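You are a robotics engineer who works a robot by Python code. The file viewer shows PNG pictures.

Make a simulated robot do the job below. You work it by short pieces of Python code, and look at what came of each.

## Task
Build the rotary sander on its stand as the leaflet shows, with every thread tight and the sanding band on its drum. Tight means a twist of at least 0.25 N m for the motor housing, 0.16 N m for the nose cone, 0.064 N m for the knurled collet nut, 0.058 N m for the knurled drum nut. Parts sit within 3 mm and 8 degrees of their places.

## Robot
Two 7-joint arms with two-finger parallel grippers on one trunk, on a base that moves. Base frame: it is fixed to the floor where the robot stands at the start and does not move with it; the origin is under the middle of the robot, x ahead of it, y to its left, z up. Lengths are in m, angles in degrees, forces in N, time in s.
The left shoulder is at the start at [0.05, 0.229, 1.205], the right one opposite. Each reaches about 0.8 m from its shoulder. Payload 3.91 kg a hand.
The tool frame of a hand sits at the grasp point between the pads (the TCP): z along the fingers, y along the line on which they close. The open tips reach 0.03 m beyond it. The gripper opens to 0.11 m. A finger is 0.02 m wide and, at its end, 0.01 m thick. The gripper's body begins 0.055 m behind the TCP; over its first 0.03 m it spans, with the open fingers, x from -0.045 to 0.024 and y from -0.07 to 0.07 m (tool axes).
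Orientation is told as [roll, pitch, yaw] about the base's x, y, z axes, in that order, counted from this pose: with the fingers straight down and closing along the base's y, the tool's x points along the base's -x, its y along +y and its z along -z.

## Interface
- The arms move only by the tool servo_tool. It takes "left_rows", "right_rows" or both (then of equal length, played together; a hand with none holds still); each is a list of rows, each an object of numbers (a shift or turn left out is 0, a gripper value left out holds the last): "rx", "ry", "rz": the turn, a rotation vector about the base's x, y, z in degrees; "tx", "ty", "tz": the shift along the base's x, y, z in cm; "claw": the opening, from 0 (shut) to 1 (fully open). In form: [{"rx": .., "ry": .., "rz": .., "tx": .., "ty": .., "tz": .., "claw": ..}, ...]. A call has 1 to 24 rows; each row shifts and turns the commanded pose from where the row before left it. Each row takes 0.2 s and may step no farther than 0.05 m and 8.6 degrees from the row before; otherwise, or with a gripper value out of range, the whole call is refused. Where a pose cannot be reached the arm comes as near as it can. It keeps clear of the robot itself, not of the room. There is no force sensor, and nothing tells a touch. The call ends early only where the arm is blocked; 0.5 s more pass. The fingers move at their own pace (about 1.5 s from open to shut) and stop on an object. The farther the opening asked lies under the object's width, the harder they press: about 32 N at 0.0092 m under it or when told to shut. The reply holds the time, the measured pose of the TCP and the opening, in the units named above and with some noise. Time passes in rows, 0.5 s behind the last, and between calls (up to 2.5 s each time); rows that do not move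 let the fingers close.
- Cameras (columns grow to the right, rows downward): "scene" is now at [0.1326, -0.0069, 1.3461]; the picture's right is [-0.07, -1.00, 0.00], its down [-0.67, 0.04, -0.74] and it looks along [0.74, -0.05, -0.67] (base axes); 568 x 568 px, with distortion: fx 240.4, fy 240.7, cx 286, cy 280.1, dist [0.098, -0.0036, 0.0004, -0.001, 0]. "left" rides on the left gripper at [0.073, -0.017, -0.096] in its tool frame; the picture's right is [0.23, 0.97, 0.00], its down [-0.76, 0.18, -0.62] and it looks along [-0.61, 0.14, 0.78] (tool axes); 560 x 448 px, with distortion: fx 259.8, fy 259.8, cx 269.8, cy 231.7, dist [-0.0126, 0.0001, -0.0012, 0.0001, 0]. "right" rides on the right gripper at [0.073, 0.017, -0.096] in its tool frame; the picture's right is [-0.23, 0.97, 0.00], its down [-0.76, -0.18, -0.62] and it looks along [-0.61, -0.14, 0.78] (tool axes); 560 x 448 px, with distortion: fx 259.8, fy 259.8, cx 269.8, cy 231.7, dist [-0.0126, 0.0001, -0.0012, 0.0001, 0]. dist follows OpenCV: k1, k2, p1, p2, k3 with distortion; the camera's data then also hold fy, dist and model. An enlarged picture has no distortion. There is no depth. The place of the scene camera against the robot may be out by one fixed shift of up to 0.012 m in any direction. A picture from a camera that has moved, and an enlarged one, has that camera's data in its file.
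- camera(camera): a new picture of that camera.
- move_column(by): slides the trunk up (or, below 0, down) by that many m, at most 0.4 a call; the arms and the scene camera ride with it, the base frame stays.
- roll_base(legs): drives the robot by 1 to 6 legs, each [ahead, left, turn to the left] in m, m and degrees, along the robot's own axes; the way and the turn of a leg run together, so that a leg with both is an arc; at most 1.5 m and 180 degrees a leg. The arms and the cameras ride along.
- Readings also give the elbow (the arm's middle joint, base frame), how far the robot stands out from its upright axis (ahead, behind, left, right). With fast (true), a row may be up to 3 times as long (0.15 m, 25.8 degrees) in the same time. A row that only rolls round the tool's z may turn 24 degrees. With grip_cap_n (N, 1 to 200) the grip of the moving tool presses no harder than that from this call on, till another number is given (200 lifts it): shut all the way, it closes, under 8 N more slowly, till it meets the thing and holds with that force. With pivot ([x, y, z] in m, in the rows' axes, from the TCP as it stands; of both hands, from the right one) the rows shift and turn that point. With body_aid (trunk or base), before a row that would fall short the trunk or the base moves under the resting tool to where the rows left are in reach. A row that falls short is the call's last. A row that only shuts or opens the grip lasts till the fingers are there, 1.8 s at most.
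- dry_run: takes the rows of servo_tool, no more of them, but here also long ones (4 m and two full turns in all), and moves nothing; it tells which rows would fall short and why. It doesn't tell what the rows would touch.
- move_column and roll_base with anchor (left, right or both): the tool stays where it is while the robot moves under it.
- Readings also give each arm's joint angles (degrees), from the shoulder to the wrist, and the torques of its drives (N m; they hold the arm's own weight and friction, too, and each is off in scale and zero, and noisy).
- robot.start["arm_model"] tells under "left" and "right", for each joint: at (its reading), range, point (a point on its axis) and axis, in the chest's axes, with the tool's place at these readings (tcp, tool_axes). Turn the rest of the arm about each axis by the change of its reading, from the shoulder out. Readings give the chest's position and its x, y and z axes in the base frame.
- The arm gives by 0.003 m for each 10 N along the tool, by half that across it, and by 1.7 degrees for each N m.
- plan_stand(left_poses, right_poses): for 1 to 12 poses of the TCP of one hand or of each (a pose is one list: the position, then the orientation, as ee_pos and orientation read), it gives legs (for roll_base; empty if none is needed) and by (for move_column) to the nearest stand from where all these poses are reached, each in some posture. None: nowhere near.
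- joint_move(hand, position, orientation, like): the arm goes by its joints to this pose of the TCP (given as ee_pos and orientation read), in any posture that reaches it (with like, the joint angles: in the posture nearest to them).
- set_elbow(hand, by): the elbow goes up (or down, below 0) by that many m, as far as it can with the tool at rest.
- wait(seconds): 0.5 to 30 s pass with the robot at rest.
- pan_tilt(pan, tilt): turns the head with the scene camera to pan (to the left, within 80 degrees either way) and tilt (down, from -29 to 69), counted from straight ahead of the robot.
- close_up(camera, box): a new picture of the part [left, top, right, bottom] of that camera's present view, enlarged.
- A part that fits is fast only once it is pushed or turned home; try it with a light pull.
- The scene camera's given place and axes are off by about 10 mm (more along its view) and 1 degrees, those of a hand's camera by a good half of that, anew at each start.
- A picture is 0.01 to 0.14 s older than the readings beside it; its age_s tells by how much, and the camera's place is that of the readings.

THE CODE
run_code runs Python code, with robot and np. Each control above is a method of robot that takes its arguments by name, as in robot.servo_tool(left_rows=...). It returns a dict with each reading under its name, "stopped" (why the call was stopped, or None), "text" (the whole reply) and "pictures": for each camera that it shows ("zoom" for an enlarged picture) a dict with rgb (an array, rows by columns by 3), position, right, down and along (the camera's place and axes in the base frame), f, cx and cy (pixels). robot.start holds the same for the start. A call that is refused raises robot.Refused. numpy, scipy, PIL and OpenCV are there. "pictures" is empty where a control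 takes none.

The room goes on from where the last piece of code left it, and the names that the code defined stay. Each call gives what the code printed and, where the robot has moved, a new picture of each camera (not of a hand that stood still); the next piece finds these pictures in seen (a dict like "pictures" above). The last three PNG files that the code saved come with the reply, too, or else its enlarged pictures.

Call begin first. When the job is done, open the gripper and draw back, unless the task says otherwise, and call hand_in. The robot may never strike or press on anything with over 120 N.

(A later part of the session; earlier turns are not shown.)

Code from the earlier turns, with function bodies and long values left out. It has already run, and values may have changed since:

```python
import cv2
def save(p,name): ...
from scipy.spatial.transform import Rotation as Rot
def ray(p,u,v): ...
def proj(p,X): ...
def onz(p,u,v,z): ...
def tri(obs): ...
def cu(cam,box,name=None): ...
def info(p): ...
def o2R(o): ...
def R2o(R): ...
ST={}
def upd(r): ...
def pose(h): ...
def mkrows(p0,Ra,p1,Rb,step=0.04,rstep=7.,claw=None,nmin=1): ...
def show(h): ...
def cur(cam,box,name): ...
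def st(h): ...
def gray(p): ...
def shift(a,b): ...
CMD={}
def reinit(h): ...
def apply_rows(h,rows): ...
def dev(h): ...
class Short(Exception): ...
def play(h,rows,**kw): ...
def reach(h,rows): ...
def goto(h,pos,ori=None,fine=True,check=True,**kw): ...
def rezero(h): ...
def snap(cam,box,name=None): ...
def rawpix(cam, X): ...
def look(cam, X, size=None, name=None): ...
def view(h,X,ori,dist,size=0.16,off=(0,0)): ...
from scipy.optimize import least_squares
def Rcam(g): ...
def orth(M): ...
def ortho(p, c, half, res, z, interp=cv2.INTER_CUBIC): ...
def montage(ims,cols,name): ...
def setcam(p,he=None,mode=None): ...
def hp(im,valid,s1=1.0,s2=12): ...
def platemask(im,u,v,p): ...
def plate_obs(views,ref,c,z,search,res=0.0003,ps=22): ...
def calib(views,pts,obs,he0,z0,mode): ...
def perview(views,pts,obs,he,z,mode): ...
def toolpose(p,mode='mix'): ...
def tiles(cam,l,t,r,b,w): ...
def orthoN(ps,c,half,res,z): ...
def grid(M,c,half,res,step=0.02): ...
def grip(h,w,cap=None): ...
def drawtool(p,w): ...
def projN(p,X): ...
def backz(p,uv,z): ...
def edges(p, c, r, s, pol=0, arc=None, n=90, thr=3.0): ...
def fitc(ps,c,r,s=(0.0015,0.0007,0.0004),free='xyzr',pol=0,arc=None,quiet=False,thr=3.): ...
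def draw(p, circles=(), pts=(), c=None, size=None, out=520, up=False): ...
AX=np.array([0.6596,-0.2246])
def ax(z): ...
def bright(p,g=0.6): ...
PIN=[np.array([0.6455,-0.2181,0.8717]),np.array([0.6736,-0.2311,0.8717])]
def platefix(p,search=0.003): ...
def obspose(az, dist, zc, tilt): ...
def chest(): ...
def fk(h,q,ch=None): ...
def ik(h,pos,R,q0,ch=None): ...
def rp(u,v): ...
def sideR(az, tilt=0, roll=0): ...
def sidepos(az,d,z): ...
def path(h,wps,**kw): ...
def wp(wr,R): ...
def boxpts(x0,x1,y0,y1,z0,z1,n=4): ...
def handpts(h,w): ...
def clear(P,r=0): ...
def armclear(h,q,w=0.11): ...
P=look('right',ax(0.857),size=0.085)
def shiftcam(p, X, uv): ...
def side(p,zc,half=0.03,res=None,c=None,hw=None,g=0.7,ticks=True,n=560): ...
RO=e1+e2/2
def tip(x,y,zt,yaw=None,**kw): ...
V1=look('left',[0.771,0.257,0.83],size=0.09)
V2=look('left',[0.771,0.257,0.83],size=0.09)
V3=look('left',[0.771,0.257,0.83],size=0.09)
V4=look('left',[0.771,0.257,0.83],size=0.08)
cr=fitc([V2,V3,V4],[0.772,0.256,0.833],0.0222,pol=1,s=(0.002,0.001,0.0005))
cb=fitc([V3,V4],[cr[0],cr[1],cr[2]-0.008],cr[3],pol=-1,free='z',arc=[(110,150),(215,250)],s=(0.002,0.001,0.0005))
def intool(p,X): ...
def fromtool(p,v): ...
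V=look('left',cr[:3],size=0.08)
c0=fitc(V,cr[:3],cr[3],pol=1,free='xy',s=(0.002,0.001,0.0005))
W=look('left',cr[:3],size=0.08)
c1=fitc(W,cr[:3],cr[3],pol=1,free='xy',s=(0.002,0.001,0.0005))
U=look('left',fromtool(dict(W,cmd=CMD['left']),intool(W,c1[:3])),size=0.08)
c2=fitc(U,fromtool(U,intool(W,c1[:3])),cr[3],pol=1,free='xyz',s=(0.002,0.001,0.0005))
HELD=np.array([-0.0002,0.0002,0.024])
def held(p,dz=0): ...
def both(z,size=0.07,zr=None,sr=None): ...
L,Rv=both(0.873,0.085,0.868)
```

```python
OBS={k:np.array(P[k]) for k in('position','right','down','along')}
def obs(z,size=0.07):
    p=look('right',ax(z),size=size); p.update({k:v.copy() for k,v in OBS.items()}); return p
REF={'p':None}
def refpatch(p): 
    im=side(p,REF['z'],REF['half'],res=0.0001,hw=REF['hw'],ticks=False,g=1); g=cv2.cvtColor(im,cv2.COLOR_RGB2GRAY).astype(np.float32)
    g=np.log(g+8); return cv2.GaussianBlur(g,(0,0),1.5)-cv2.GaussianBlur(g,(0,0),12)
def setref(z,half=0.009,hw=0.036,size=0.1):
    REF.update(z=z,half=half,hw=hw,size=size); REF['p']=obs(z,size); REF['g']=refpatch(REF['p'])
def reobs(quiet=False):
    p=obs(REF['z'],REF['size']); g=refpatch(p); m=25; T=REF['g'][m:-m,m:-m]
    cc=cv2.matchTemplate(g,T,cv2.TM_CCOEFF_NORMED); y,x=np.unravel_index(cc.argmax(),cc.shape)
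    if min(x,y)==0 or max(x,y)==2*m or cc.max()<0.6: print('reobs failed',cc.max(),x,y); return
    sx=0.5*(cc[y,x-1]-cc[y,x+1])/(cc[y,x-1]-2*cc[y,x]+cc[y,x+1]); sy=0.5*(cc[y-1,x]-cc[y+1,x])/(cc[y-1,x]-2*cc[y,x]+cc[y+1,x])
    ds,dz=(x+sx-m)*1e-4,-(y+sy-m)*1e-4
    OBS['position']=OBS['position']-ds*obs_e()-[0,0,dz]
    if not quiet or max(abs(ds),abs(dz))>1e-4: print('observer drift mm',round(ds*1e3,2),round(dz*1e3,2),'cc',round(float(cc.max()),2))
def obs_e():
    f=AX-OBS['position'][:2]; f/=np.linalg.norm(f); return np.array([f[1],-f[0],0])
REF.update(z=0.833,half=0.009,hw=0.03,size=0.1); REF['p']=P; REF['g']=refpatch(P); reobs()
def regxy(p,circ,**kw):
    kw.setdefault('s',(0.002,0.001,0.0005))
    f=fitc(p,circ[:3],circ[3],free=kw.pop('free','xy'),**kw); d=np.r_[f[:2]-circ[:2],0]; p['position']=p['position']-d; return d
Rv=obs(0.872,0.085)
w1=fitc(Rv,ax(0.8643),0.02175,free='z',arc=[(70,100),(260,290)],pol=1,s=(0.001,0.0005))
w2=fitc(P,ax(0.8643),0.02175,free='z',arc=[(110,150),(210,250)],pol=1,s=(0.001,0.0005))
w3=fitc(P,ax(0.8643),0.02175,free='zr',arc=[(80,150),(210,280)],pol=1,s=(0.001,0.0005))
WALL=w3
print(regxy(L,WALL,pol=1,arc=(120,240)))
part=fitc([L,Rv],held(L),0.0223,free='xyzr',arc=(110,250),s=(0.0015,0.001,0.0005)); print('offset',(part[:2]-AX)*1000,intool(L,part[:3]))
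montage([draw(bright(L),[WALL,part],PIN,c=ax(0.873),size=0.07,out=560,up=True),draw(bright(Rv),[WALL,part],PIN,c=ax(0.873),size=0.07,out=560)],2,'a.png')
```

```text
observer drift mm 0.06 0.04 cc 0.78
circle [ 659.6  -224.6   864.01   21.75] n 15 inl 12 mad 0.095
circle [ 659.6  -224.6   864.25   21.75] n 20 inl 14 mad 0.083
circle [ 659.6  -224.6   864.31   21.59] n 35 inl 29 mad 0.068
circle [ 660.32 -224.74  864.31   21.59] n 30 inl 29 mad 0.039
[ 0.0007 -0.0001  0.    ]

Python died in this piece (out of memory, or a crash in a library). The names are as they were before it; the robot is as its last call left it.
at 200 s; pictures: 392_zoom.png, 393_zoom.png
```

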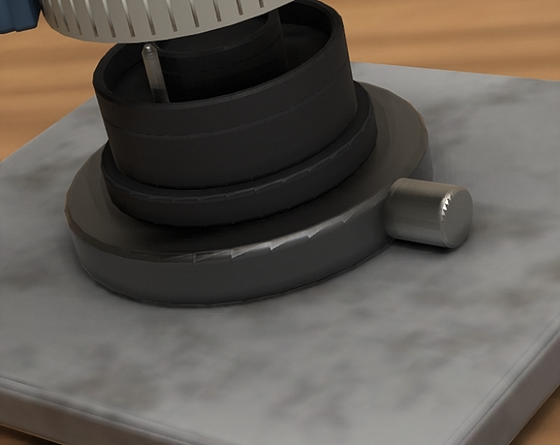

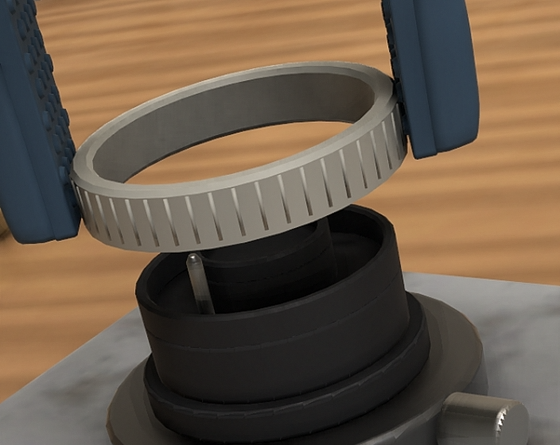

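```python
def cres(p,e,w,sc):
    B=backz(p,e,w[2]); a=np.arctan2(B[:,1]-w[1],B[:,0]-w[0]); z=np.full(len(a),w[2])
    for _ in range(2):
        u0=projN(p,np.c_[w[0]+w[3]*np.cos(a),w[1]+w[3]*np.sin(a),z]); u1=projN(p,np.c_[w[0]+w[3]*np.cos(a+.01),w[1]+w[3]*np.sin(a+.01),z])
        t=u1-u0; L_=np.linalg.norm(t,axis=1); t/=L_[:,None]; d=e-u0
        a=a+np.clip((d*t).sum(1)/L_*.01,-.2,.2)
    return (d[:,1]*t[:,0]-d[:,0]*t[:,1])*sc
def per(x,i): return x[i] if isinstance(x,dict) else x
def fitc(ps,c,r,s=(0.0015,0.0007,0.0004),free='xyzr',pol=0,arc=None,quiet=False,thr=3.):
    if isinstance(ps,dict): ps=[ps]
    v=np.r_[np.array(c)[:3],r]*1000.; idx=['xyzr'.index(k) for k in free]; v0=v.copy()
    sc=[np.linalg.norm(p['position']-v[:3]/1000)/p['f']*1000 for p in ps]
    for ss in s:
        E=[edges(p,v[:3]/1000,v[3]/1000,ss,per(pol,i),per(arc,i),thr=thr) for i,p in enumerate(ps)]
        if sum(len(e) for e in E)<5: print('fit: no edges'); return v/1000
        def f(x):
            w=v.copy(); w[idx]=x
            return np.concatenate([cres(p,e,w/1000,k) for p,e,k in zip(ps,E,sc) if len(e)])
        lo=v0[idx]-6; hi=v0[idx]+6
        if 'r' in free: lo[free.index('r')]=max(0.3,v0[3]-3)
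        so=least_squares(f,v[idx],loss='cauchy',f_scale=max(0.06,ss*1000/6),bounds=(lo,hi)); v[idx]=so.x
    e=f(v[idx])
    if not quiet: print('circle',v.round(2),'n',len(e),'inl',int((abs(e)<0.12).sum()),'mad',np.median(abs(e)).round(3))
    return v/1000
OBS={k:np.array(P[k]) for k in('position','right','down','along')}
def obs(z,size=0.07):
    p=look('right',ax(z),size=size); p.update({k:v.copy() for k,v in OBS.items()}); return p
REF={'p':None}
def refpatch(p): 
    im=side(p,REF['z'],REF['half'],res=0.0001,hw=REF['hw'],ticks=False,g=1); g=cv2.cvtColor(im,cv2.COLOR_RGB2GRAY).astype(np.float32)
    g=np.log(g+8); return cv2.GaussianBlur(g,(0,0),1.5)-cv2.GaussianBlur(g,(0,0),12)
def setref(z,half=0.009,hw=0.036,size=0.1):
    REF.update(z=z,half=half,hw=hw,size=size); REF['p']=obs(z,size); REF['g']=refpatch(REF['p'])
def reobs(quiet=False):
    p=obs(REF['z'],REF['size']); g=refpatch(p); m=25; T=REF['g'][m:-m,m:-m]
    cc=cv2.matchTemplate(g,T,cv2.TM_CCOEFF_NORMED); y,x=np.unravel_index(cc.argmax(),cc.shape)
    if min(x,y)==0 or max(x,y)==2*m or cc.max()<0.6: print('reobs failed',cc.max(),x,y); return
    sx=0.5*(cc[y,x-1]-cc[y,x+1])/(cc[y,x-1]-2*cc[y,x]+cc[y,x+1]); sy=0.5*(cc[y-1,x]-cc[y+1,x])/(cc[y-1,x]-2*cc[y,x]+cc[y+1,x])
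    ds,dz=(x+sx-m)*1e-4,-(y+sy-m)*1e-4
    OBS['position']=OBS['position']-ds*obs_e()-[0,0,dz]
    if not quiet or max(abs(ds),abs(dz))>1e-4: print('observer drift mm',round(ds*1e3,2),round(dz*1e3,2),'cc',round(float(cc.max()),2))
def obs_e():
    f=AX-OBS['position'][:2]; f/=np.linalg.norm(f); return np.array([f[1],-f[0],0])
setref(0.828,half=0.012,hw=0.04,size=0.11); reobs()
def regxy(p,circ,**kw):
    kw.setdefault('s',(0.002,0.001,0.0005))
    f=fitc(p,circ[:3],circ[3],free=kw.pop('free','xy'),**kw); d=np.r_[f[:2]-circ[:2],0]; p['position']=p['position']-d; return d
Rv=obs(0.872,0.085)
WALL=np.r_[ax(0.8643),0.0216]
print(regxy(L,WALL,pol=1,arc=(120,240)))
part=fitc([L,Rv],held(L),0.0223,free='xyzr',arc=(90,270),pol=1,s=(0.0015,0.001,0.0005)); print('offset',(part[:2]-AX)*1000,intool(L,part[:3]))
montage([draw(bright(L),[WALL,part],PIN,c=ax(0.873),size=0.07,out=560,up=True),draw(bright(Rv),[WALL,part],PIN,c=ax(0.873),size=0.07,out=560)],2,'a.png')
```

```text
observer drift mm -0.0 -0.0 cc 1.0
circle [ 660.31 -224.75  864.3    21.6 ] n 30 inl 28 mad 0.033
[ 0.0007 -0.0002  0.    ]
circle [ 657.67 -225.14  886.76   21.75] n 89 inl 75 mad 0.044
offset [-1.9278 -0.5373] [ 0.0021 -0.      0.0212]
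at 200 s; pictures: a.png
```

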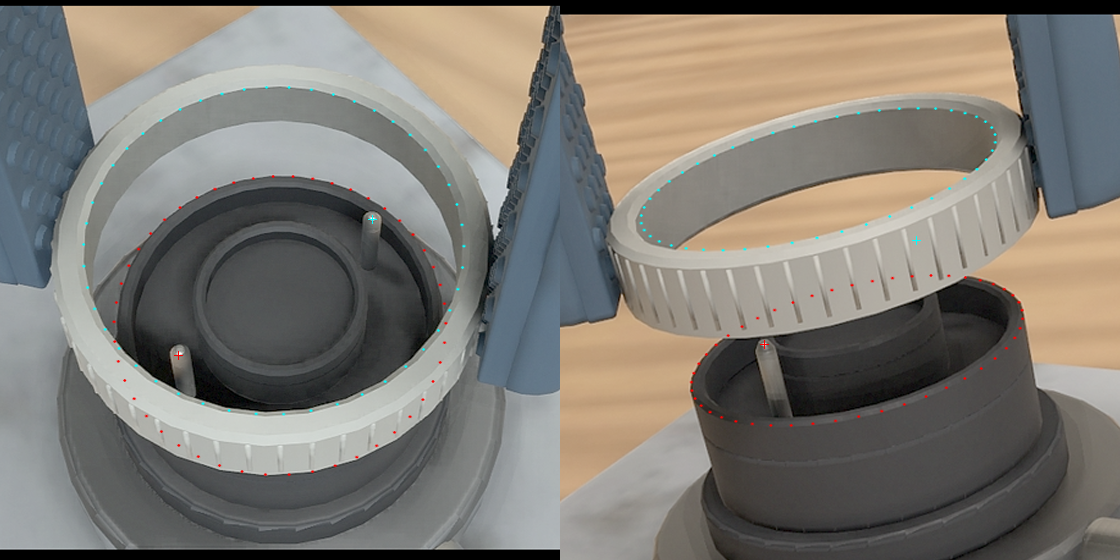

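```python
for z in (0.884,0.885,0.886):
    a=fitc(L,ax(z),0.0223,free='xyr',pol=1); b=fitc(Rv,ax(z),0.0223,free='xyr',pol=1)
part=fitc([L,Rv],ax(0.885),0.0223,free='xyzr',pol=1,s=(0.0015,0.001,0.0005)); print('offset',(part[:2]-AX)*1000,intool(L,part[:3]))
montage([draw(bright(L),[WALL,part],PIN,c=ax(0.883),size=0.06,out=700,up=True),draw(bright(Rv),[WALL,part],PIN,c=ax(0.88),size=0.06,out=700)],2,'a.png')
```

```text
circle [ 659.32 -224.19  884.     22.13] n 90 inl 90 mad 0.027
circle [ 660.33 -224.79  884.     22.97] n 9 inl 6 mad 0.079
circle [ 658.78 -224.49  885.     21.95] n 90 inl 90 mad 0.027
circle [ 662.46 -223.34  885.     22.67] n 63 inl 50 mad 0.068
circle [ 658.23 -224.79  886.     21.76] n 90 inl 90 mad 0.027
circle [ 659.79 -224.42  886.     22.17] n 62 inl 53 mad 0.042
circle [ 657.9  -224.98  886.61   21.66] n 142 inl 126 mad 0.031
offset [-1.6973 -0.377 ] [0.0018 0.0001 0.0214]
at 200 s; pictures: a.png
```

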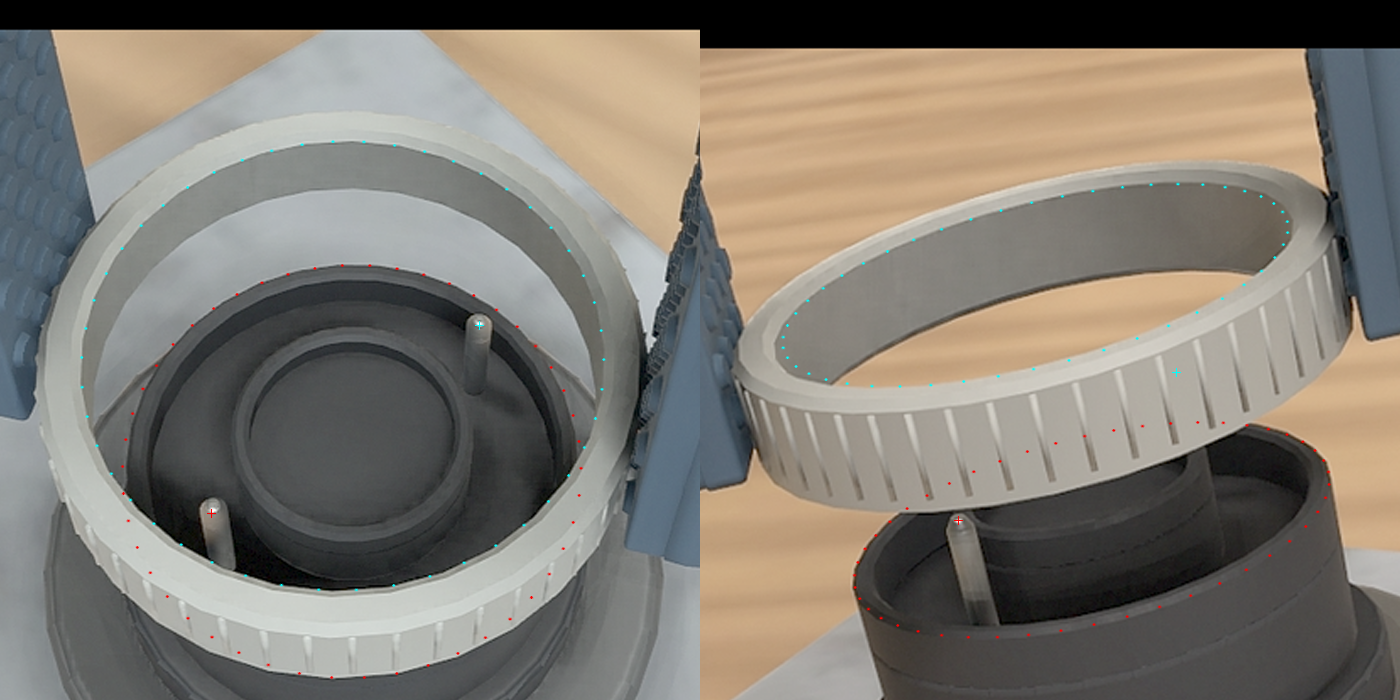

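```python
def nudge(dx=0,dy=0,dz=0,dyaw=0,h='left'):
    # mm and degrees; ends with a clear step so that the dead band is passed
    if np.linalg.norm([dx,dy,dz])>=2.0 and abs(dz)>=1.9 and np.hypot(dx,dy)<abs(dz) and not dyaw:
        n=int(np.ceil(abs(dz)/10)); rows=[dict(tx=dx/10,ty=dy/10,tz=dz/10/n)]+[dict(tz=dz/10/n)]*(n-1)
    else:
        up=max(0,dz+2.0) if dz>-2 else 0
        rows=mkrows(np.zeros(3),np.eye(3),np.array([dx,dy,up])/1000,Rot.from_euler('z',dyaw,degrees=True).as_matrix(),step=0.01)+[dict(),dict(tz=(dz-up)/10)]
    return play(h,[{k:float(v) for k,v in w.items()} for w in rows])
def centre(p,c,r,**kw):
    f=fitc(p,c,r,free='xyr',**kw); return (p,*proj(p,f[:3])),f
def stereo(L,Rv,c,r,kl={},kr={}):
    a,fa=centre(L,c,r,**kl); b,fb=centre(Rv,c,r,**kr); X,e=tri([a,b])
    print('part',(X*1000).round(2),'offset',((X[:2]-AX)*1000).round(2),'miss',e[0],'tool',(intool(L,X)*1000).round(2)); return X,fa,fb
nudge(1.6,0.35,-11)
L=look('left',ax(0.872),size=0.085); Rv=obs(0.866,0.085); reobs()
regxy(L,np.r_[ax(0.8680),0.0097],arc=(120,240),pol=1,thr=1)
X,fa,fb=stereo(L,Rv,ax(0.8754),0.022,dict(pol=1),dict(pol=1,arc=(90,270)))
montage([draw(bright(L),[WALL,fa,np.r_[ax(0.8680),0.0097]],PIN,c=ax(0.873),size=0.07,out=560,up=True),side(Rv,0.866,0.03)],2,'a.png')
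```

```text
observer drift mm -0.05 -0.12 cc 0.97
circle [ 659.8  -225.51  868.      9.7 ] n 30 inl 30 mad 0.025
circle [ 660.15 -223.81  875.4    21.68] n 90 inl 90 mad 0.026
circle [ 661.97 -223.3   875.4    22.44] n 45 inl 42 mad 0.04
part [ 659.71 -224.07  876.22] offset [0.11 0.53] miss 0.01 tool [ 1.47  0.59 20.77]
at 201 s; pictures: scene, left, a.png
```

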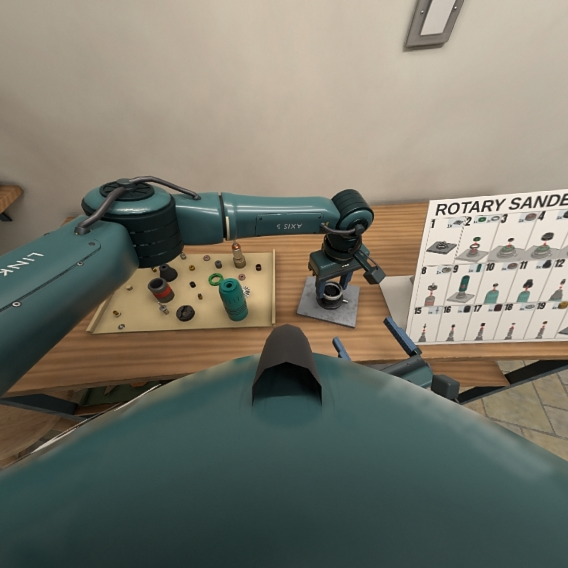

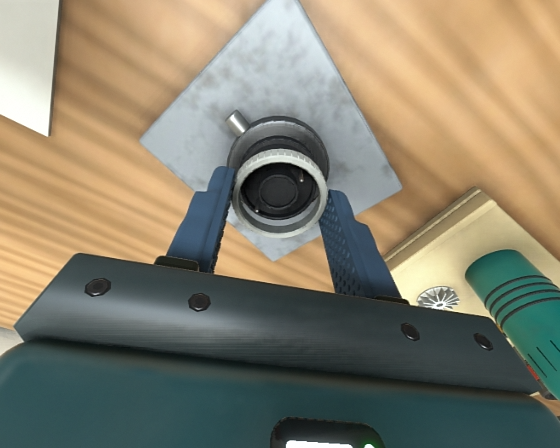

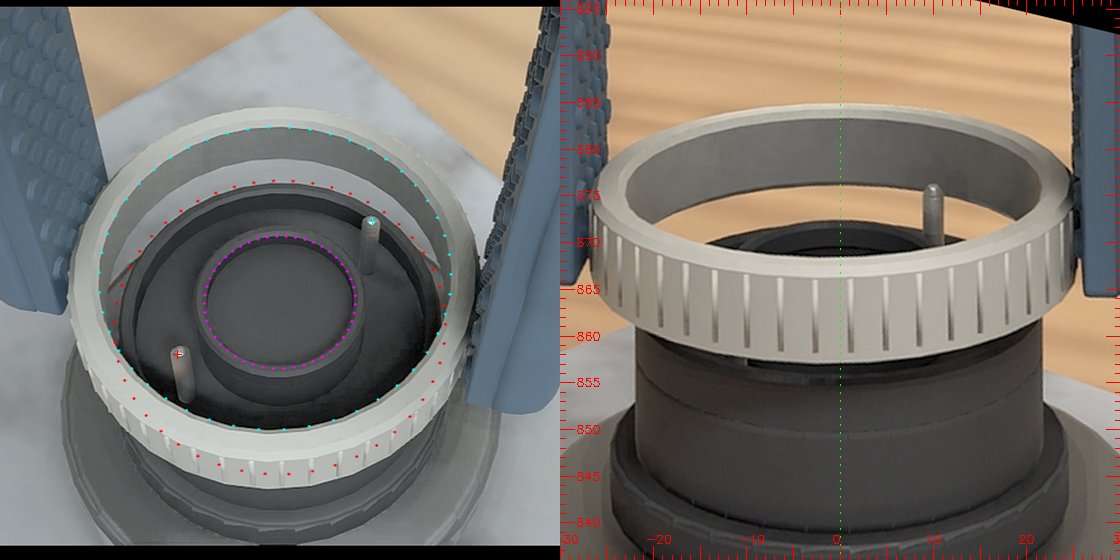

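```python
BOSS=np.r_[ax(0.8680),0.0097]
def meas(z):
    L=look('left',ax(0.872),size=0.085); Rv=obs(0.866,0.085)
    regxy(L,BOSS,arc=(120,240),pol=1,thr=1,quiet=True)
    a,fa=centre(L,ax(z),0.022,pol=1,quiet=True); b,fb=centre(Rv,ax(z),0.022,pol=1,arc=(90,270),quiet=True); X,e=tri([a,b]); return (X-ax(0))*1000
c_=np.zeros(3)
tests=[[dict(ty=-0.05,tz=0.2),dict(),dict(tz=-0.2)],[dict(tz=0.2),dict(),dict(tz=-0.2)],[dict(tz=0.2),dict(),dict(tz=-0.2)],[dict(tz=0.1),dict(),dict(),dict(tz=-0.1)],[dict(tz=0.1),dict(),dict(),dict(tz=-0.1)],[dict(tz=0.5),dict(),dict(tz=-0.5)],[dict(tz=0.5),dict(),dict(tz=-0.5)],[dict(tz=0.12)],[dict(tz=-0.12)],[dict(tz=0.12)],[dict(tz=-0.12)],[dict(tx=0.03,tz=0.12)],[dict(tz=-0.12)],[dict(tx=-0.03,tz=0.12)],[dict(tz=-0.12)]]
for rows in tests:
    play('left',rows); c_+=np.sum([[w.get(k,0)*10 for k in('tx','ty','tz')] for w in rows],0)
    m=meas(0.876+c_[2]/1000); print(rows[-1],'cmd',c_.round(2),'meas',m.round(2),'diff',(m-c_).round(2),ST['left_joint angles'])
save(np.zeros((8,8,3),np.uint8),'a.png')
```

```text
{'tz': -0.2} cmd [ 0.  -0.5  0. ] meas [ -0.36  -0.31 875.5 ] diff [ -0.36   0.19 875.5 ] [78.3, -5.9, -97.6, 68.6, -98.9, 79.7, -82.0]
{'tz': -0.2} cmd [ 0.  -0.5  0. ] meas [  0.05   0.26 876.13] diff [  0.05   0.76 876.13] [78.4, -5.7, -97.6, 68.7, -98.8, 79.8, -82.0]
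{'tz': -0.2} cmd [ 0.  -0.5  0. ] meas [  0.02   0.39 875.98] diff [  0.02   0.89 875.98] [78.4, -5.7, -97.6, 68.8, -98.8, 79.7, -82.0]
{'tz': -0.1} cmd [ 0.  -0.5  0. ] meas [  0.16   0.5  875.95] diff [  0.16   1.   875.95] [78.4, -5.7, -97.6, 68.8, -98.8, 79.7, -82.0]
{'tz': -0.1} cmd [ 0.  -0.5  0. ] meas [  0.08   0.41 875.88] diff [  0.08   0.91 875.88] [78.4, -5.7, -97.6, 68.7, -98.8, 79.7, -82.0]
{'tz': -0.5} cmd [ 0.  -0.5  0. ] meas [  0.04   0.34 875.77] diff [  0.04   0.84 875.77] [78.4, -5.7, -97.6, 68.7, -98.8, 79.7, -82.0]
{'tz': -0.5} cmd [ 0.  -0.5  0. ] meas [  0.05   0.37 876.15] diff [  0.05   0.87 876.15] [78.4, -5.7, -97.6, 68.8, -98.8, 79.7, -82.0]
{'tz': 0.12} cmd [ 0.  -0.5  1.2] meas [ -0.27   0.18 877.07] diff [ -0.27   0.68 875.87] [78.5, -5.7, -97.6, 68.9, -98.7, 79.8, -82.0]
{'tz': -0.12} cmd [ 0.  -0.5  0. ] meas [  0.02   0.41 876.16] diff [  0.02   0.91 876.16] [78.4, -5.7, -97.6, 68.8, -98.8, 79.7, -82.0]
{'tz': 0.12} cmd [ 0.  -0.5  1.2] meas [ -0.29   0.13 876.99] diff [ -0.29   0.63 875.79] [78.5, -5.7, -97.6, 68.8, -98.7, 79.8, -82.0]
{'tz': -0.12} cmd [ 0.  -0.5  0. ] meas [  0.04   0.43 876.1 ] diff [  0.04   0.93 876.1 ] [78.4, -5.7, -97.6, 68.8, -98.8, 79.7, -82.0]
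{'tx': 0.03, 'tz': 0.12} cmd [ 0.3 -0.5  1.2] meas [ -0.27   0.17 876.91] diff [ -0.57   0.67 875.71] [78.5, -5.7, -97.6, 68.8, -98.7, 79.8, -82.0]
{'tz': -0.12} cmd [ 0.3 -0.5  0. ] meas [  0.05   0.44 876.01] diff [ -0.25   0.94 876.01] [78.4, -5.7, -97.6, 68.8, -98.8, 79.7, -82.0]
{'tx': -0.03, 'tz': 0.12} cmd [ 0.  -0.5  1.2] meas [ -0.27   0.13 876.93] diff [ -0.27   0.63 875.73] [78.5, -5.7, -97.6, 68.8, -98.7, 79.8, -82.0]
{'tz': -0.12} cmd [ 0.  -0.5  0. ] meas [  0.07   0.44 875.98] diff [  0.07   0.94 875.98] [78.4, -5.7, -97.7, 68.8, -98.8, 79.7, -82.0]
at 212 s; pictures: scene, a.png
```

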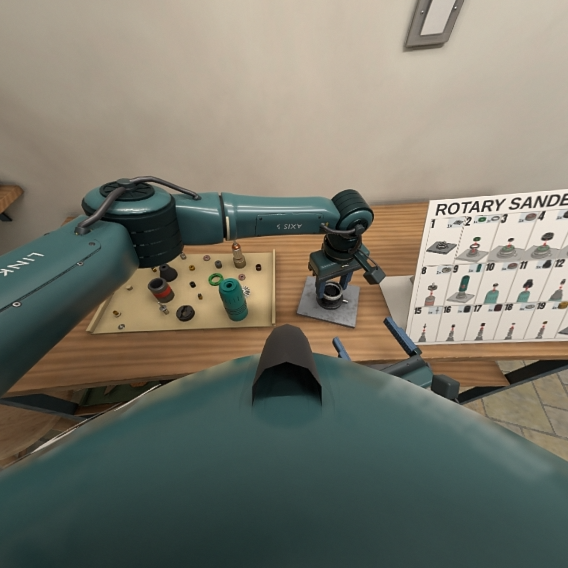

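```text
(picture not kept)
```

```python
def lat():
    p=look('left',ax(0.872),size=0.085); p.update(FIX)
    return -(fitc(p,BOSS[:3],BOSS[3],free='xy',s=(0.0025,0.001,0.0005),arc=(60,300),pol=1,thr=1,quiet=True)[:2]-AX)*1000
p=look('left',ax(0.872),size=0.085); regxy(p,BOSS,arc=(60,300),pol=1,thr=1); FIX={k:p[k].copy() for k in('position','right','down','along')}
for key,stp in(('tx',0.015),('ty',0.015),('ry',0.08)):
    cum=0; out=[]
    for s in [1]*8+[-1]*16+[1]*8:
        play('left',[{key:s*stp}]); cum+=s*stp*(10 if key[0]=='t' else 1); m=lat(); out.append('%.2f:(%.2f,%.2f)'%(cum,*m))
    print(key,' '.join(out))
save(np.zeros((8,8,3),np.uint8),'a.png')
```

```text
circle [ 659.95 -225.87  868.      9.7 ] n 60 inl 39 mad 0.06
tx 0.15:(-0.17,-0.17) 0.30:(-0.29,-0.16) 0.45:(-0.30,-0.23) 0.60:(-0.30,-0.22) 0.75:(-0.29,-0.16) 0.90:(-0.28,-0.16) 1.05:(-0.25,-0.15) 1.20:(0.79,-0.22) 1.05:(0.73,-0.35) 0.90:(0.68,-0.36) 0.75:(0.69,-0.37) 0.60:(0.19,-0.24) 0.45:(0.18,-0.34) 0.30:(0.13,-0.45) 0.15:(0.08,-0.44) -0.00:(0.06,-0.45) -0.15:(-0.92,-0.44) -0.30:(-0.89,-0.29) -0.45:(-0.86,-0.23) -0.60:(-0.85,-0.28) -0.75:(-0.86,-0.27) -0.90:(-0.90,-0.32) -1.05:(-0.87,-0.33) -1.20:(-0.88,-0.34) -1.05:(-0.88,-0.31) -0.90:(-0.89,-0.37) -0.75:(-0.91,-0.33) -0.60:(-0.89,-0.29) -0.45:(-0.88,-0.30) -0.30:(-0.88,-0.34) -0.15:(0.15,-0.34) 0.00:(0.06,-0.46)
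ty 0.15:(0.01,-0.46) 0.30:(-0.00,-0.45) 0.45:(0.06,-0.52) 0.60:(0.05,-0.48) 0.75:(0.08,-0.45) 0.90:(-0.32,0.39) 1.05:(-0.43,0.12) 1.20:(-0.53,0.02) 1.05:(-0.57,0.03) 0.90:(-0.57,0.03) 0.75:(-0.56,0.03) 0.60:(-0.53,0.03) 0.45:(-0.53,-0.01) 0.30:(-0.52,0.01) 0.15:(-0.52,0.04) -0.00:(-0.56,0.09) -0.15:(-0.54,0.08) -0.30:(-0.52,0.07) -0.45:(-0.54,0.00) -0.60:(-0.61,-0.94) -0.75:(-0.74,-1.03) -0.90:(-0.81,-0.96) -1.05:(-0.75,-0.90) -1.20:(-0.70,-0.89) -1.05:(-0.66,-0.86) -0.90:(-0.66,-0.83) -0.75:(-0.68,-0.85) -0.60:(-0.69,-0.93) -0.45:(-0.70,-0.93) -0.30:(-0.70,-0.92) -0.15:(-0.62,0.05) 0.00:(-0.52,0.13)
ry 0.08:(-0.45,0.14) 0.16:(-0.51,0.10) 0.24:(-0.57,0.06) 0.32:(-0.54,0.14) 0.40:(-0.73,-0.03) 0.48:(-0.75,-0.10) 0.56:(-0.74,-0.09) 0.64:(-0.72,0.01) 0.56:(-0.65,0.02) 0.48:(-0.66,0.05) 0.40:(-0.66,0.05) 0.32:(-0.67,0.08) 0.24:(-0.67,0.06) 0.16:(-0.67,0.03) 0.08:(-0.75,-0.16) -0.00:(-0.60,-0.03) -0.08:(-0.57,0.06) -0.16:(-0.54,0.03) -0.24:(-0.58,0.00) -0.32:(-0.62,0.03) -0.40:(0.24,-0.24) -0.48:(0.18,-0.33) -0.56:(0.10,-0.44) -0.64:(0.06,-0.42) -0.56:(0.07,-0.44) -0.48:(0.09,-0.42) -0.40:(0.10,-0.40) -0.32:(0.09,-0.33) -0.24:(0.11,-0.35) -0.16:(0.39,-0.16) -0.08:(0.15,-0.35) 0.00:(0.01,-0.46)
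at 242 s; pictures: scene, a.png
```

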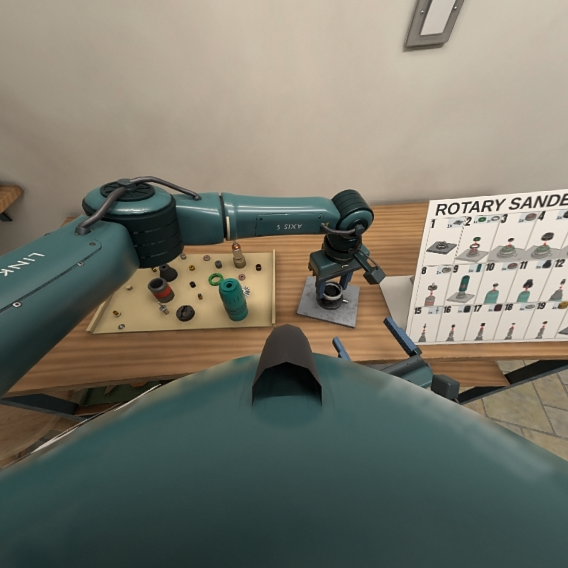

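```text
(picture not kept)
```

```python
Rr=Rot.from_euler('z',-8.1,degrees=True).as_matrix()
def meas(z):
    L=look('left',ax(0.872),size=0.085); Rv=obs(0.866,0.085)
    regxy(L,BOSS,arc=(120,240),pol=1,thr=1,quiet=True)
    a,fa=centre(L,ax(z),0.022,pol=1,quiet=True,s=(0.002,0.001,0.0005)); b,fb=centre(Rv,ax(z),0.022,pol=1,arc=(90,270),quiet=True,s=(0.003,0.001,0.0005)); X,e=tri([a,b]); return (X-ax(0.876))*1000
for k in (2,0):
    cum=0; last=None
    for s in [1]*12+[-1]*16+[1]*4:
        d=Rr[:,k]*0.02*s; play('left',[dict(tx=d[0],ty=d[1],tz=d[2])]); cum+=s*0.2
        m=Rr.T@meas(0.876+(cum/1000 if k==2 else 0))
        if last is None or abs(m-last).max()>0.2: print(k,'%.1f'%cum,m.round(2),ST['left_joint angles'],ST['left_orientation'],ST['chest position'])
        last=m
save(np.zeros((8,8,3),np.uint8),'a.png')
```

```text
2 0.2 [ 0.18  0.13 -0.29] [78.4, -5.8, -97.7, 68.6, -98.7, 79.7, -82.1] [-0.3, -0.2, 13.8] [0.2388, -0.0604, 1.208]
2 0.4 [0.24 0.17 0.54] [78.5, -5.8, -97.6, 68.7, -98.7, 79.7, -82.1] [-0.3, -0.2, 13.8] [0.2388, -0.0604, 1.208]
2 1.4 [-0.81  0.18  1.48] [78.6, -5.7, -97.6, 69.1, -98.7, 79.8, -81.8] [-0.3, -0.2, 13.8] [0.2388, -0.0604, 1.208]
2 2.2 [-0.15 -0.49  1.09] [78.6, -5.7, -97.6, 69.0, -98.7, 79.8, -81.8] [-0.3, -0.2, 13.9] [0.2388, -0.0604, 1.208]
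2 2.4 [-0.79  0.15  2.47] [78.7, -5.7, -97.5, 69.1, -98.6, 79.9, -81.8] [-0.3, -0.2, 13.8] [0.2388, -0.0604, 1.208]
2 2.0 [-0.57  0.42  1.68] [78.6, -5.6, -97.6, 69.0, -98.7, 79.8, -81.8] [-0.3, -0.2, 13.9] [0.2388, -0.0604, 1.208]
2 1.0 [-0.64  0.3   0.62] [78.5, -5.7, -97.7, 69.0, -98.7, 79.7, -81.9] [-0.3, -0.2, 13.9] [0.2388, -0.0604, 1.208]
2 0.0 [ 0.3   0.19 -0.31] [78.4, -5.8, -97.7, 68.6, -98.7, 79.7, -82.1] [-0.3, -0.2, 13.9] [0.2388, -0.0604, 1.208]
2 -0.8 [ 0.28  0.25 -1.38] [78.3, -5.8, -97.8, 68.5, -98.8, 79.6, -82.1] [-0.3, -0.2, 13.9] [0.2388, -0.0604, 1.208]
2 -0.6 [-0.8   0.13 -0.58] [78.4, -5.7, -97.7, 68.9, -98.8, 79.6, -81.9] [-0.3, -0.2, 13.8] [0.2388, -0.0604, 1.208]
0 0.2 [-0.64  0.25 -0.5 ] [78.4, -5.7, -97.7, 68.9, -98.8, 79.6, -81.9] [-0.3, -0.2, 13.9] [0.2388, -0.0604, 1.208]
0 0.4 [-0.19  0.2  -0.09] [78.4, -5.8, -97.7, 68.8, -98.7, 79.7, -82.0] [-0.3, -0.2, 13.8] [0.2388, -0.0604, 1.208]
0 1.0 [ 0.87  0.55 -0.34] [78.4, -5.8, -97.7, 68.5, -98.7, 79.7, -82.2] [-0.3, -0.2, 13.9] [0.2388, -0.0604, 1.208]
0 1.6 [ 1.69  0.32 -0.26] [78.4, -5.9, -97.7, 68.2, -98.7, 79.6, -82.4] [-0.3, -0.2, 13.8] [0.2388, -0.0604, 1.208]
0 1.8 [ 1.26  0.29 -0.25] [78.4, -5.8, -97.7, 68.4, -98.7, 79.6, -82.3] [-0.3, -0.2, 13.8] [0.2388, -0.0604, 1.208]
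0 2.4 [ 2.4   0.58 -0.33] [78.4, -5.9, -97.7, 68.1, -98.6, 79.6, -82.6] [-0.3, -0.2, 13.8] [0.2388, -0.0604, 1.208]
0 1.8 [ 1.26  0.27 -0.34] [78.4, -5.8, -97.7, 68.4, -98.7, 79.6, -82.3] [-0.3, -0.2, 13.9] [0.2388, -0.0604, 1.208]
0 0.8 [0.84 0.47 0.15] [78.4, -5.8, -97.7, 68.5, -98.7, 79.7, -82.2] [-0.3, -0.2, 13.9] [0.2388, -0.0604, 1.208]
0 0.2 [-0.41  0.17 -0.04] [78.4, -5.7, -97.7, 68.8, -98.7, 79.7, -82.0] [-0.3, -0.2, 13.8] [0.2388, -0.0604, 1.208]
0 -0.8 [-1.36  0.22 -0.04] [78.4, -5.7, -97.7, 69.1, -98.8, 79.7, -81.8] [-0.3, -0.2, 13.8] [0.2388, -0.0604, 1.208]
0 -0.6 [-1.25  0.45 -0.17] [78.4, -5.7, -97.7, 69.1, -98.8, 79.7, -81.8] [-0.3, -0.2, 13.8] [0.2388, -0.0604, 1.208]
0 -0.2 [-0.11  0.63 -0.15] [78.4, -5.7, -97.7, 68.8, -98.7, 79.7, -82.0] [-0.3, -0.2, 13.9] [0.2388, -0.0604, 1.208]
0 -0.0 [-0.2   0.42 -0.12] [78.4, -5.7, -97.7, 68.8, -98.7, 79.7, -82.0] [-0.3, -0.2, 13.9] [0.2388, -0.0604, 1.208]
at 265 s; pictures: scene, a.png
```

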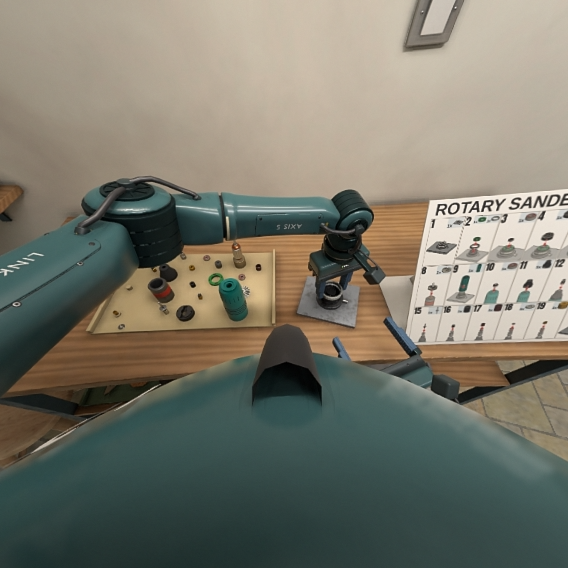

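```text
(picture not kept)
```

```python
z=0.8759; ims=[]
def down(mm,n=None,h='left'):
    n=n or int(np.ceil(abs(mm)/2.0)); return play(h,[dict(tz=-mm/10/n)]*n)
for d in(4,4,5):
    down(d); z-=d/1000
    L=look('left',ax(z),size=0.085); Rv=obs(0.86,0.085)
    regxy(L,BOSS,arc=(120,240),pol=1,thr=1,quiet=True)
    X,fa,fb=stereo(L,Rv,ax(z),0.022,dict(pol=1,quiet=True),dict(pol=1,arc=(90,270),quiet=True,s=(0.003,0.001,0.0005))); print(z,ST['left_joint torques'])
    ims.append(side(Rv,0.858,0.02,res=0.00012,hw=0.03))
    if X[2]-z>0.0016: break
montage(ims,3,'a.png')
```

```text
part [ 659.61 -224.23  872.28] offset [0.01 0.37] miss 0.07 tool [ 1.46  0.96 20.71]
0.8719 [12.43, -1.06, 5.2, 0.23, -0.09, 0.14, 0.07]
part [ 659.58 -224.33  868.32] offset [-0.02  0.27] miss 0.09 tool [ 1.52  0.85 20.68]
0.8679 [12.7, -1.33, 4.85, -0.16, -0.07, 0.19, 0.15]
part [ 658.77 -225.02  864.65] offset [-0.83 -0.42] miss 0.0 tool [ 2.47  0.38 19.35]
0.8629 [12.39, -1.51, 5.15, 0.57, -0.02, 0.28, 0.13]
at 267 s; pictures: scene, left, a.png
```

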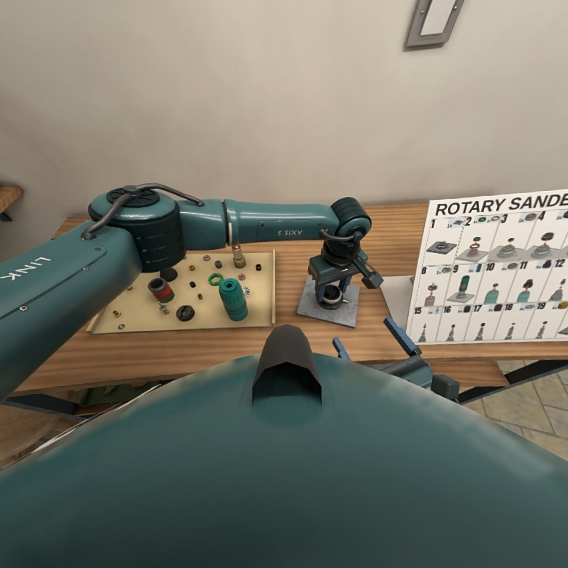

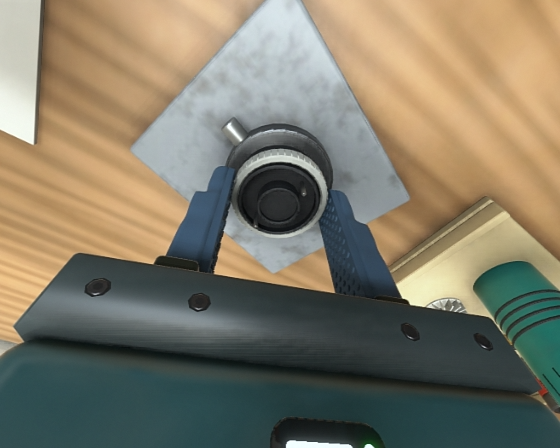

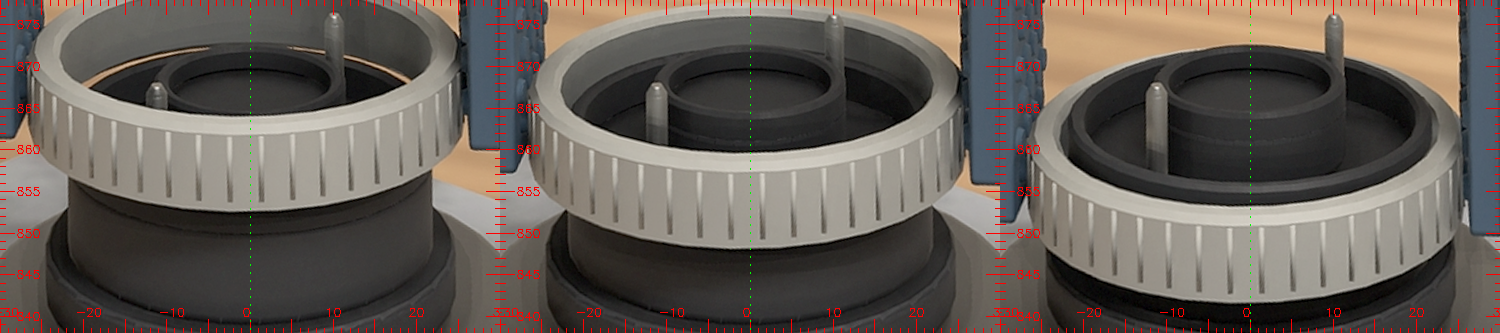

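```python
ims=[]
for d in(4,2,2):
    down(d); Rv=obs(0.852,0.085); ims.append(side(Rv,0.85,0.02,res=0.00012,hw=0.03)); print(dev('left').round(1),ST['left_joint torques'],ST['left_joint angles'])
montage(ims,3,'a.png')
```

```text
[-1.2  1.7  1.2 -0.2 -0.3 -0.1] [12.53, -1.36, 5.18, 0.22, -0.06, 0.2, 0.09] [76.8, -6.2, -98.8, 67.3, -99.7, 78.1, -82.5]
[-1.   0.9  2.9 -0.2 -0.3 -0.1] [11.67, -0.92, 4.5, -0.23, -0.03, 0.18, 0.06] [76.7, -6.3, -98.9, 67.1, -99.7, 78.0, -82.6]
[-1.   0.9  4.8 -0.1 -0.2 -0.2] [9.93, -1.21, 3.59, 0.05, -0.05, 0.08, 0.09] [76.7, -6.4, -98.9, 66.8, -99.7, 78.1, -82.8]
at 269 s; pictures: scene, left, a.png
```

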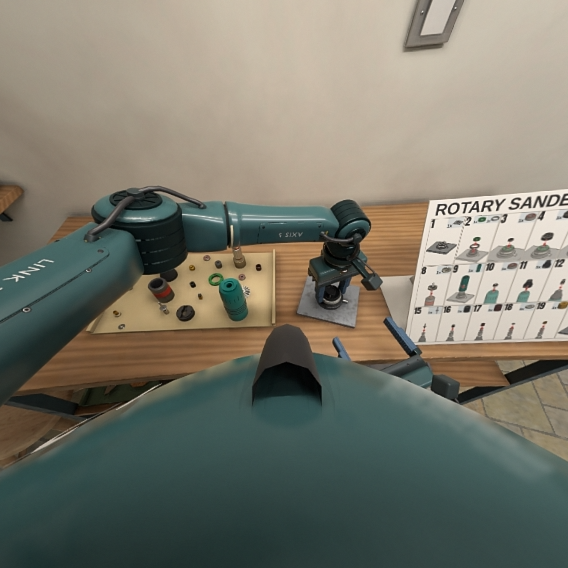

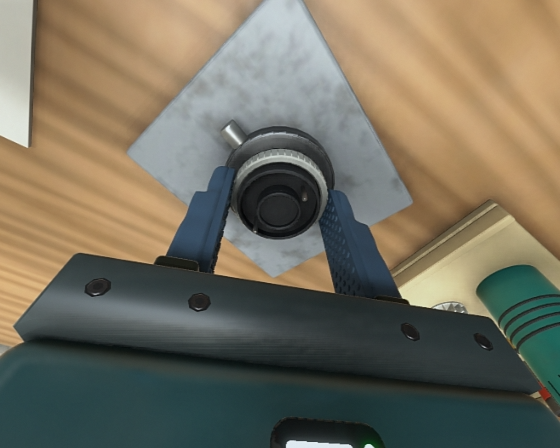

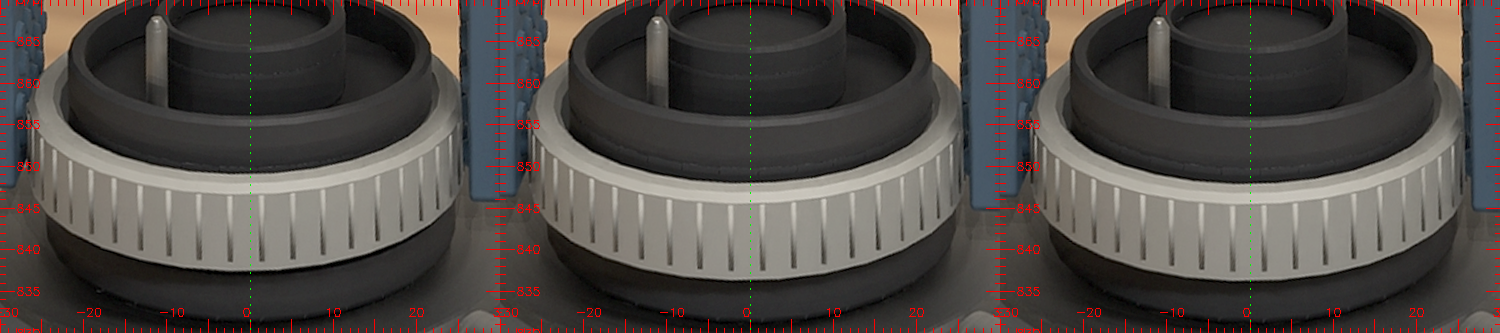

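```python
def jac(h,q):
    p,R,_=fk(h,q); J=np.zeros((6,7))
    for i in range(7):
        q2=np.array(q,float); q2[i]+=0.1; p2,R2,_=fk(h,q2); J[:3,i]=(p2-p)/np.radians(0.1); J[3:,i]=Rot.from_matrix(R2@R.T).as_rotvec()/np.radians(0.1)
    return J
def tq(h='left',n=6):
    T=[]
    for i in range(n): upd(robot.servo_tool(**{h+'_rows':[dict()]})); T.append(ST[h+'_joint torques'])
    return np.mean(T,0)
SIG=np.array([.25,.25,.2,.25,.04,.05,.04])
def force(t,t0,h='left'):
    # force of the world on the hand, at the fingertips
    q=ST[h+'_joint angles']; J=jac(h,q); R=CMD[h][1]; r=R[:,2]*0.03
    Jv=J[:3]+np.cross(J[3:].T,r).T
    return np.linalg.lstsq(Jv.T/SIG[:,None],-(t-t0)/SIG,rcond=None)[0]
ims=[]; T0=np.array([12.5,-1.3,5.1,0.2,-0.06,0.19,0.1])
for d in(2,-5,-1,-1,-1):
    down(d); t=tq(); Rv=obs(0.852,0.085); ims.append(side(Rv,0.845,0.014,res=0.00012,hw=0.018)); print(d,dev('left').round(1),force(t,T0).round(1))
montage(ims,5,'a.png')
```

```text
2 [-1.   0.8  6.8 -0.1 -0.2 -0.2] [-0.4  1.4  9.3]
-5 [-1.   0.9  1.8 -0.2 -0.3 -0.1] [ 0.2 -0.5 -0.8]
-1 [-1.4  1.6  1.5 -0.2 -0.3 -0.1] [ 0.2 -0.5 -1.2]
-1 [-1.3  1.2  1.9 -0.2 -0.3 -0.1] [ 0.1 -0.5 -0.9]
-1 [-0.9  1.5  0.6 -0.2 -0.3 -0.2] [ 0.2 -0.6 -0.7]
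at 281 s; pictures: scene, left, a.png
```

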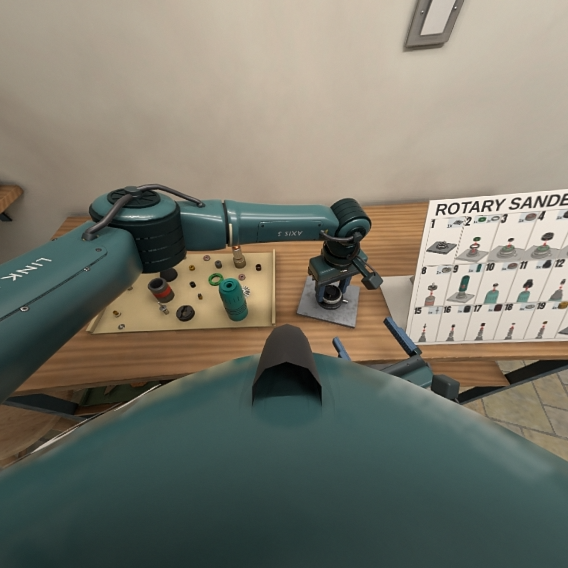

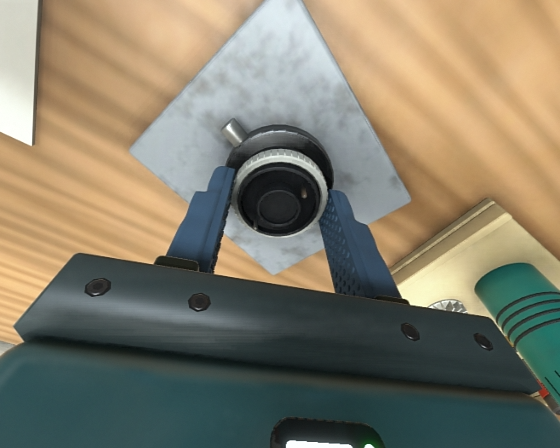

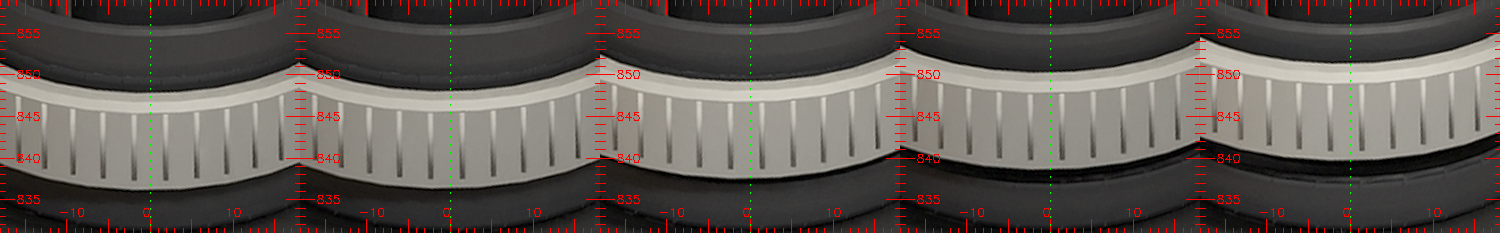

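```python
down(4.5); print(force(tq(),T0).round(1)); grip('left',0.062); down(-30,3)
Rv=obs(0.858,0.085); save(side(Rv,0.858,0.025,res=0.00012,hw=0.035),'a.png')
tip(AX[0],AX[1],0.93,14,fine=False); tip(0.76,-0.2,0.93,0)
FG=[]
for w in (0.10,0.056,0.012):
    grip('left',w); upd(robot.wait(seconds=0.5))
    ps=[]
    for s in(-1,1):
        pos,R=CMD['left']; p=look('left',pos+R@np.array([0,s*(w/2+0.003),0.03])); p['w']=ST['left_gripper_width']; ps.append(p)
    FG.append(ps)
montage([draw(ps[k],[],[fromtool(ps[k],[x,s*ps[k]['w']/2,0.03]) for x in(0.01,-0.01)],c=fromtool(ps[k],[0.005,s*(ps[k]['w']/2+0.002),0.03]),size=0.02,out=400) for k,s in((0,-1),(1,1)) for ps in FG],3,'b.png'); print([ps[0]['w'] for ps in FG])
```

```text
[ 0.4 -0.1  1.6]
[0.1002, 0.0561, 0.0122]
at 295 s; pictures: scene, left, a.png, b.png
```

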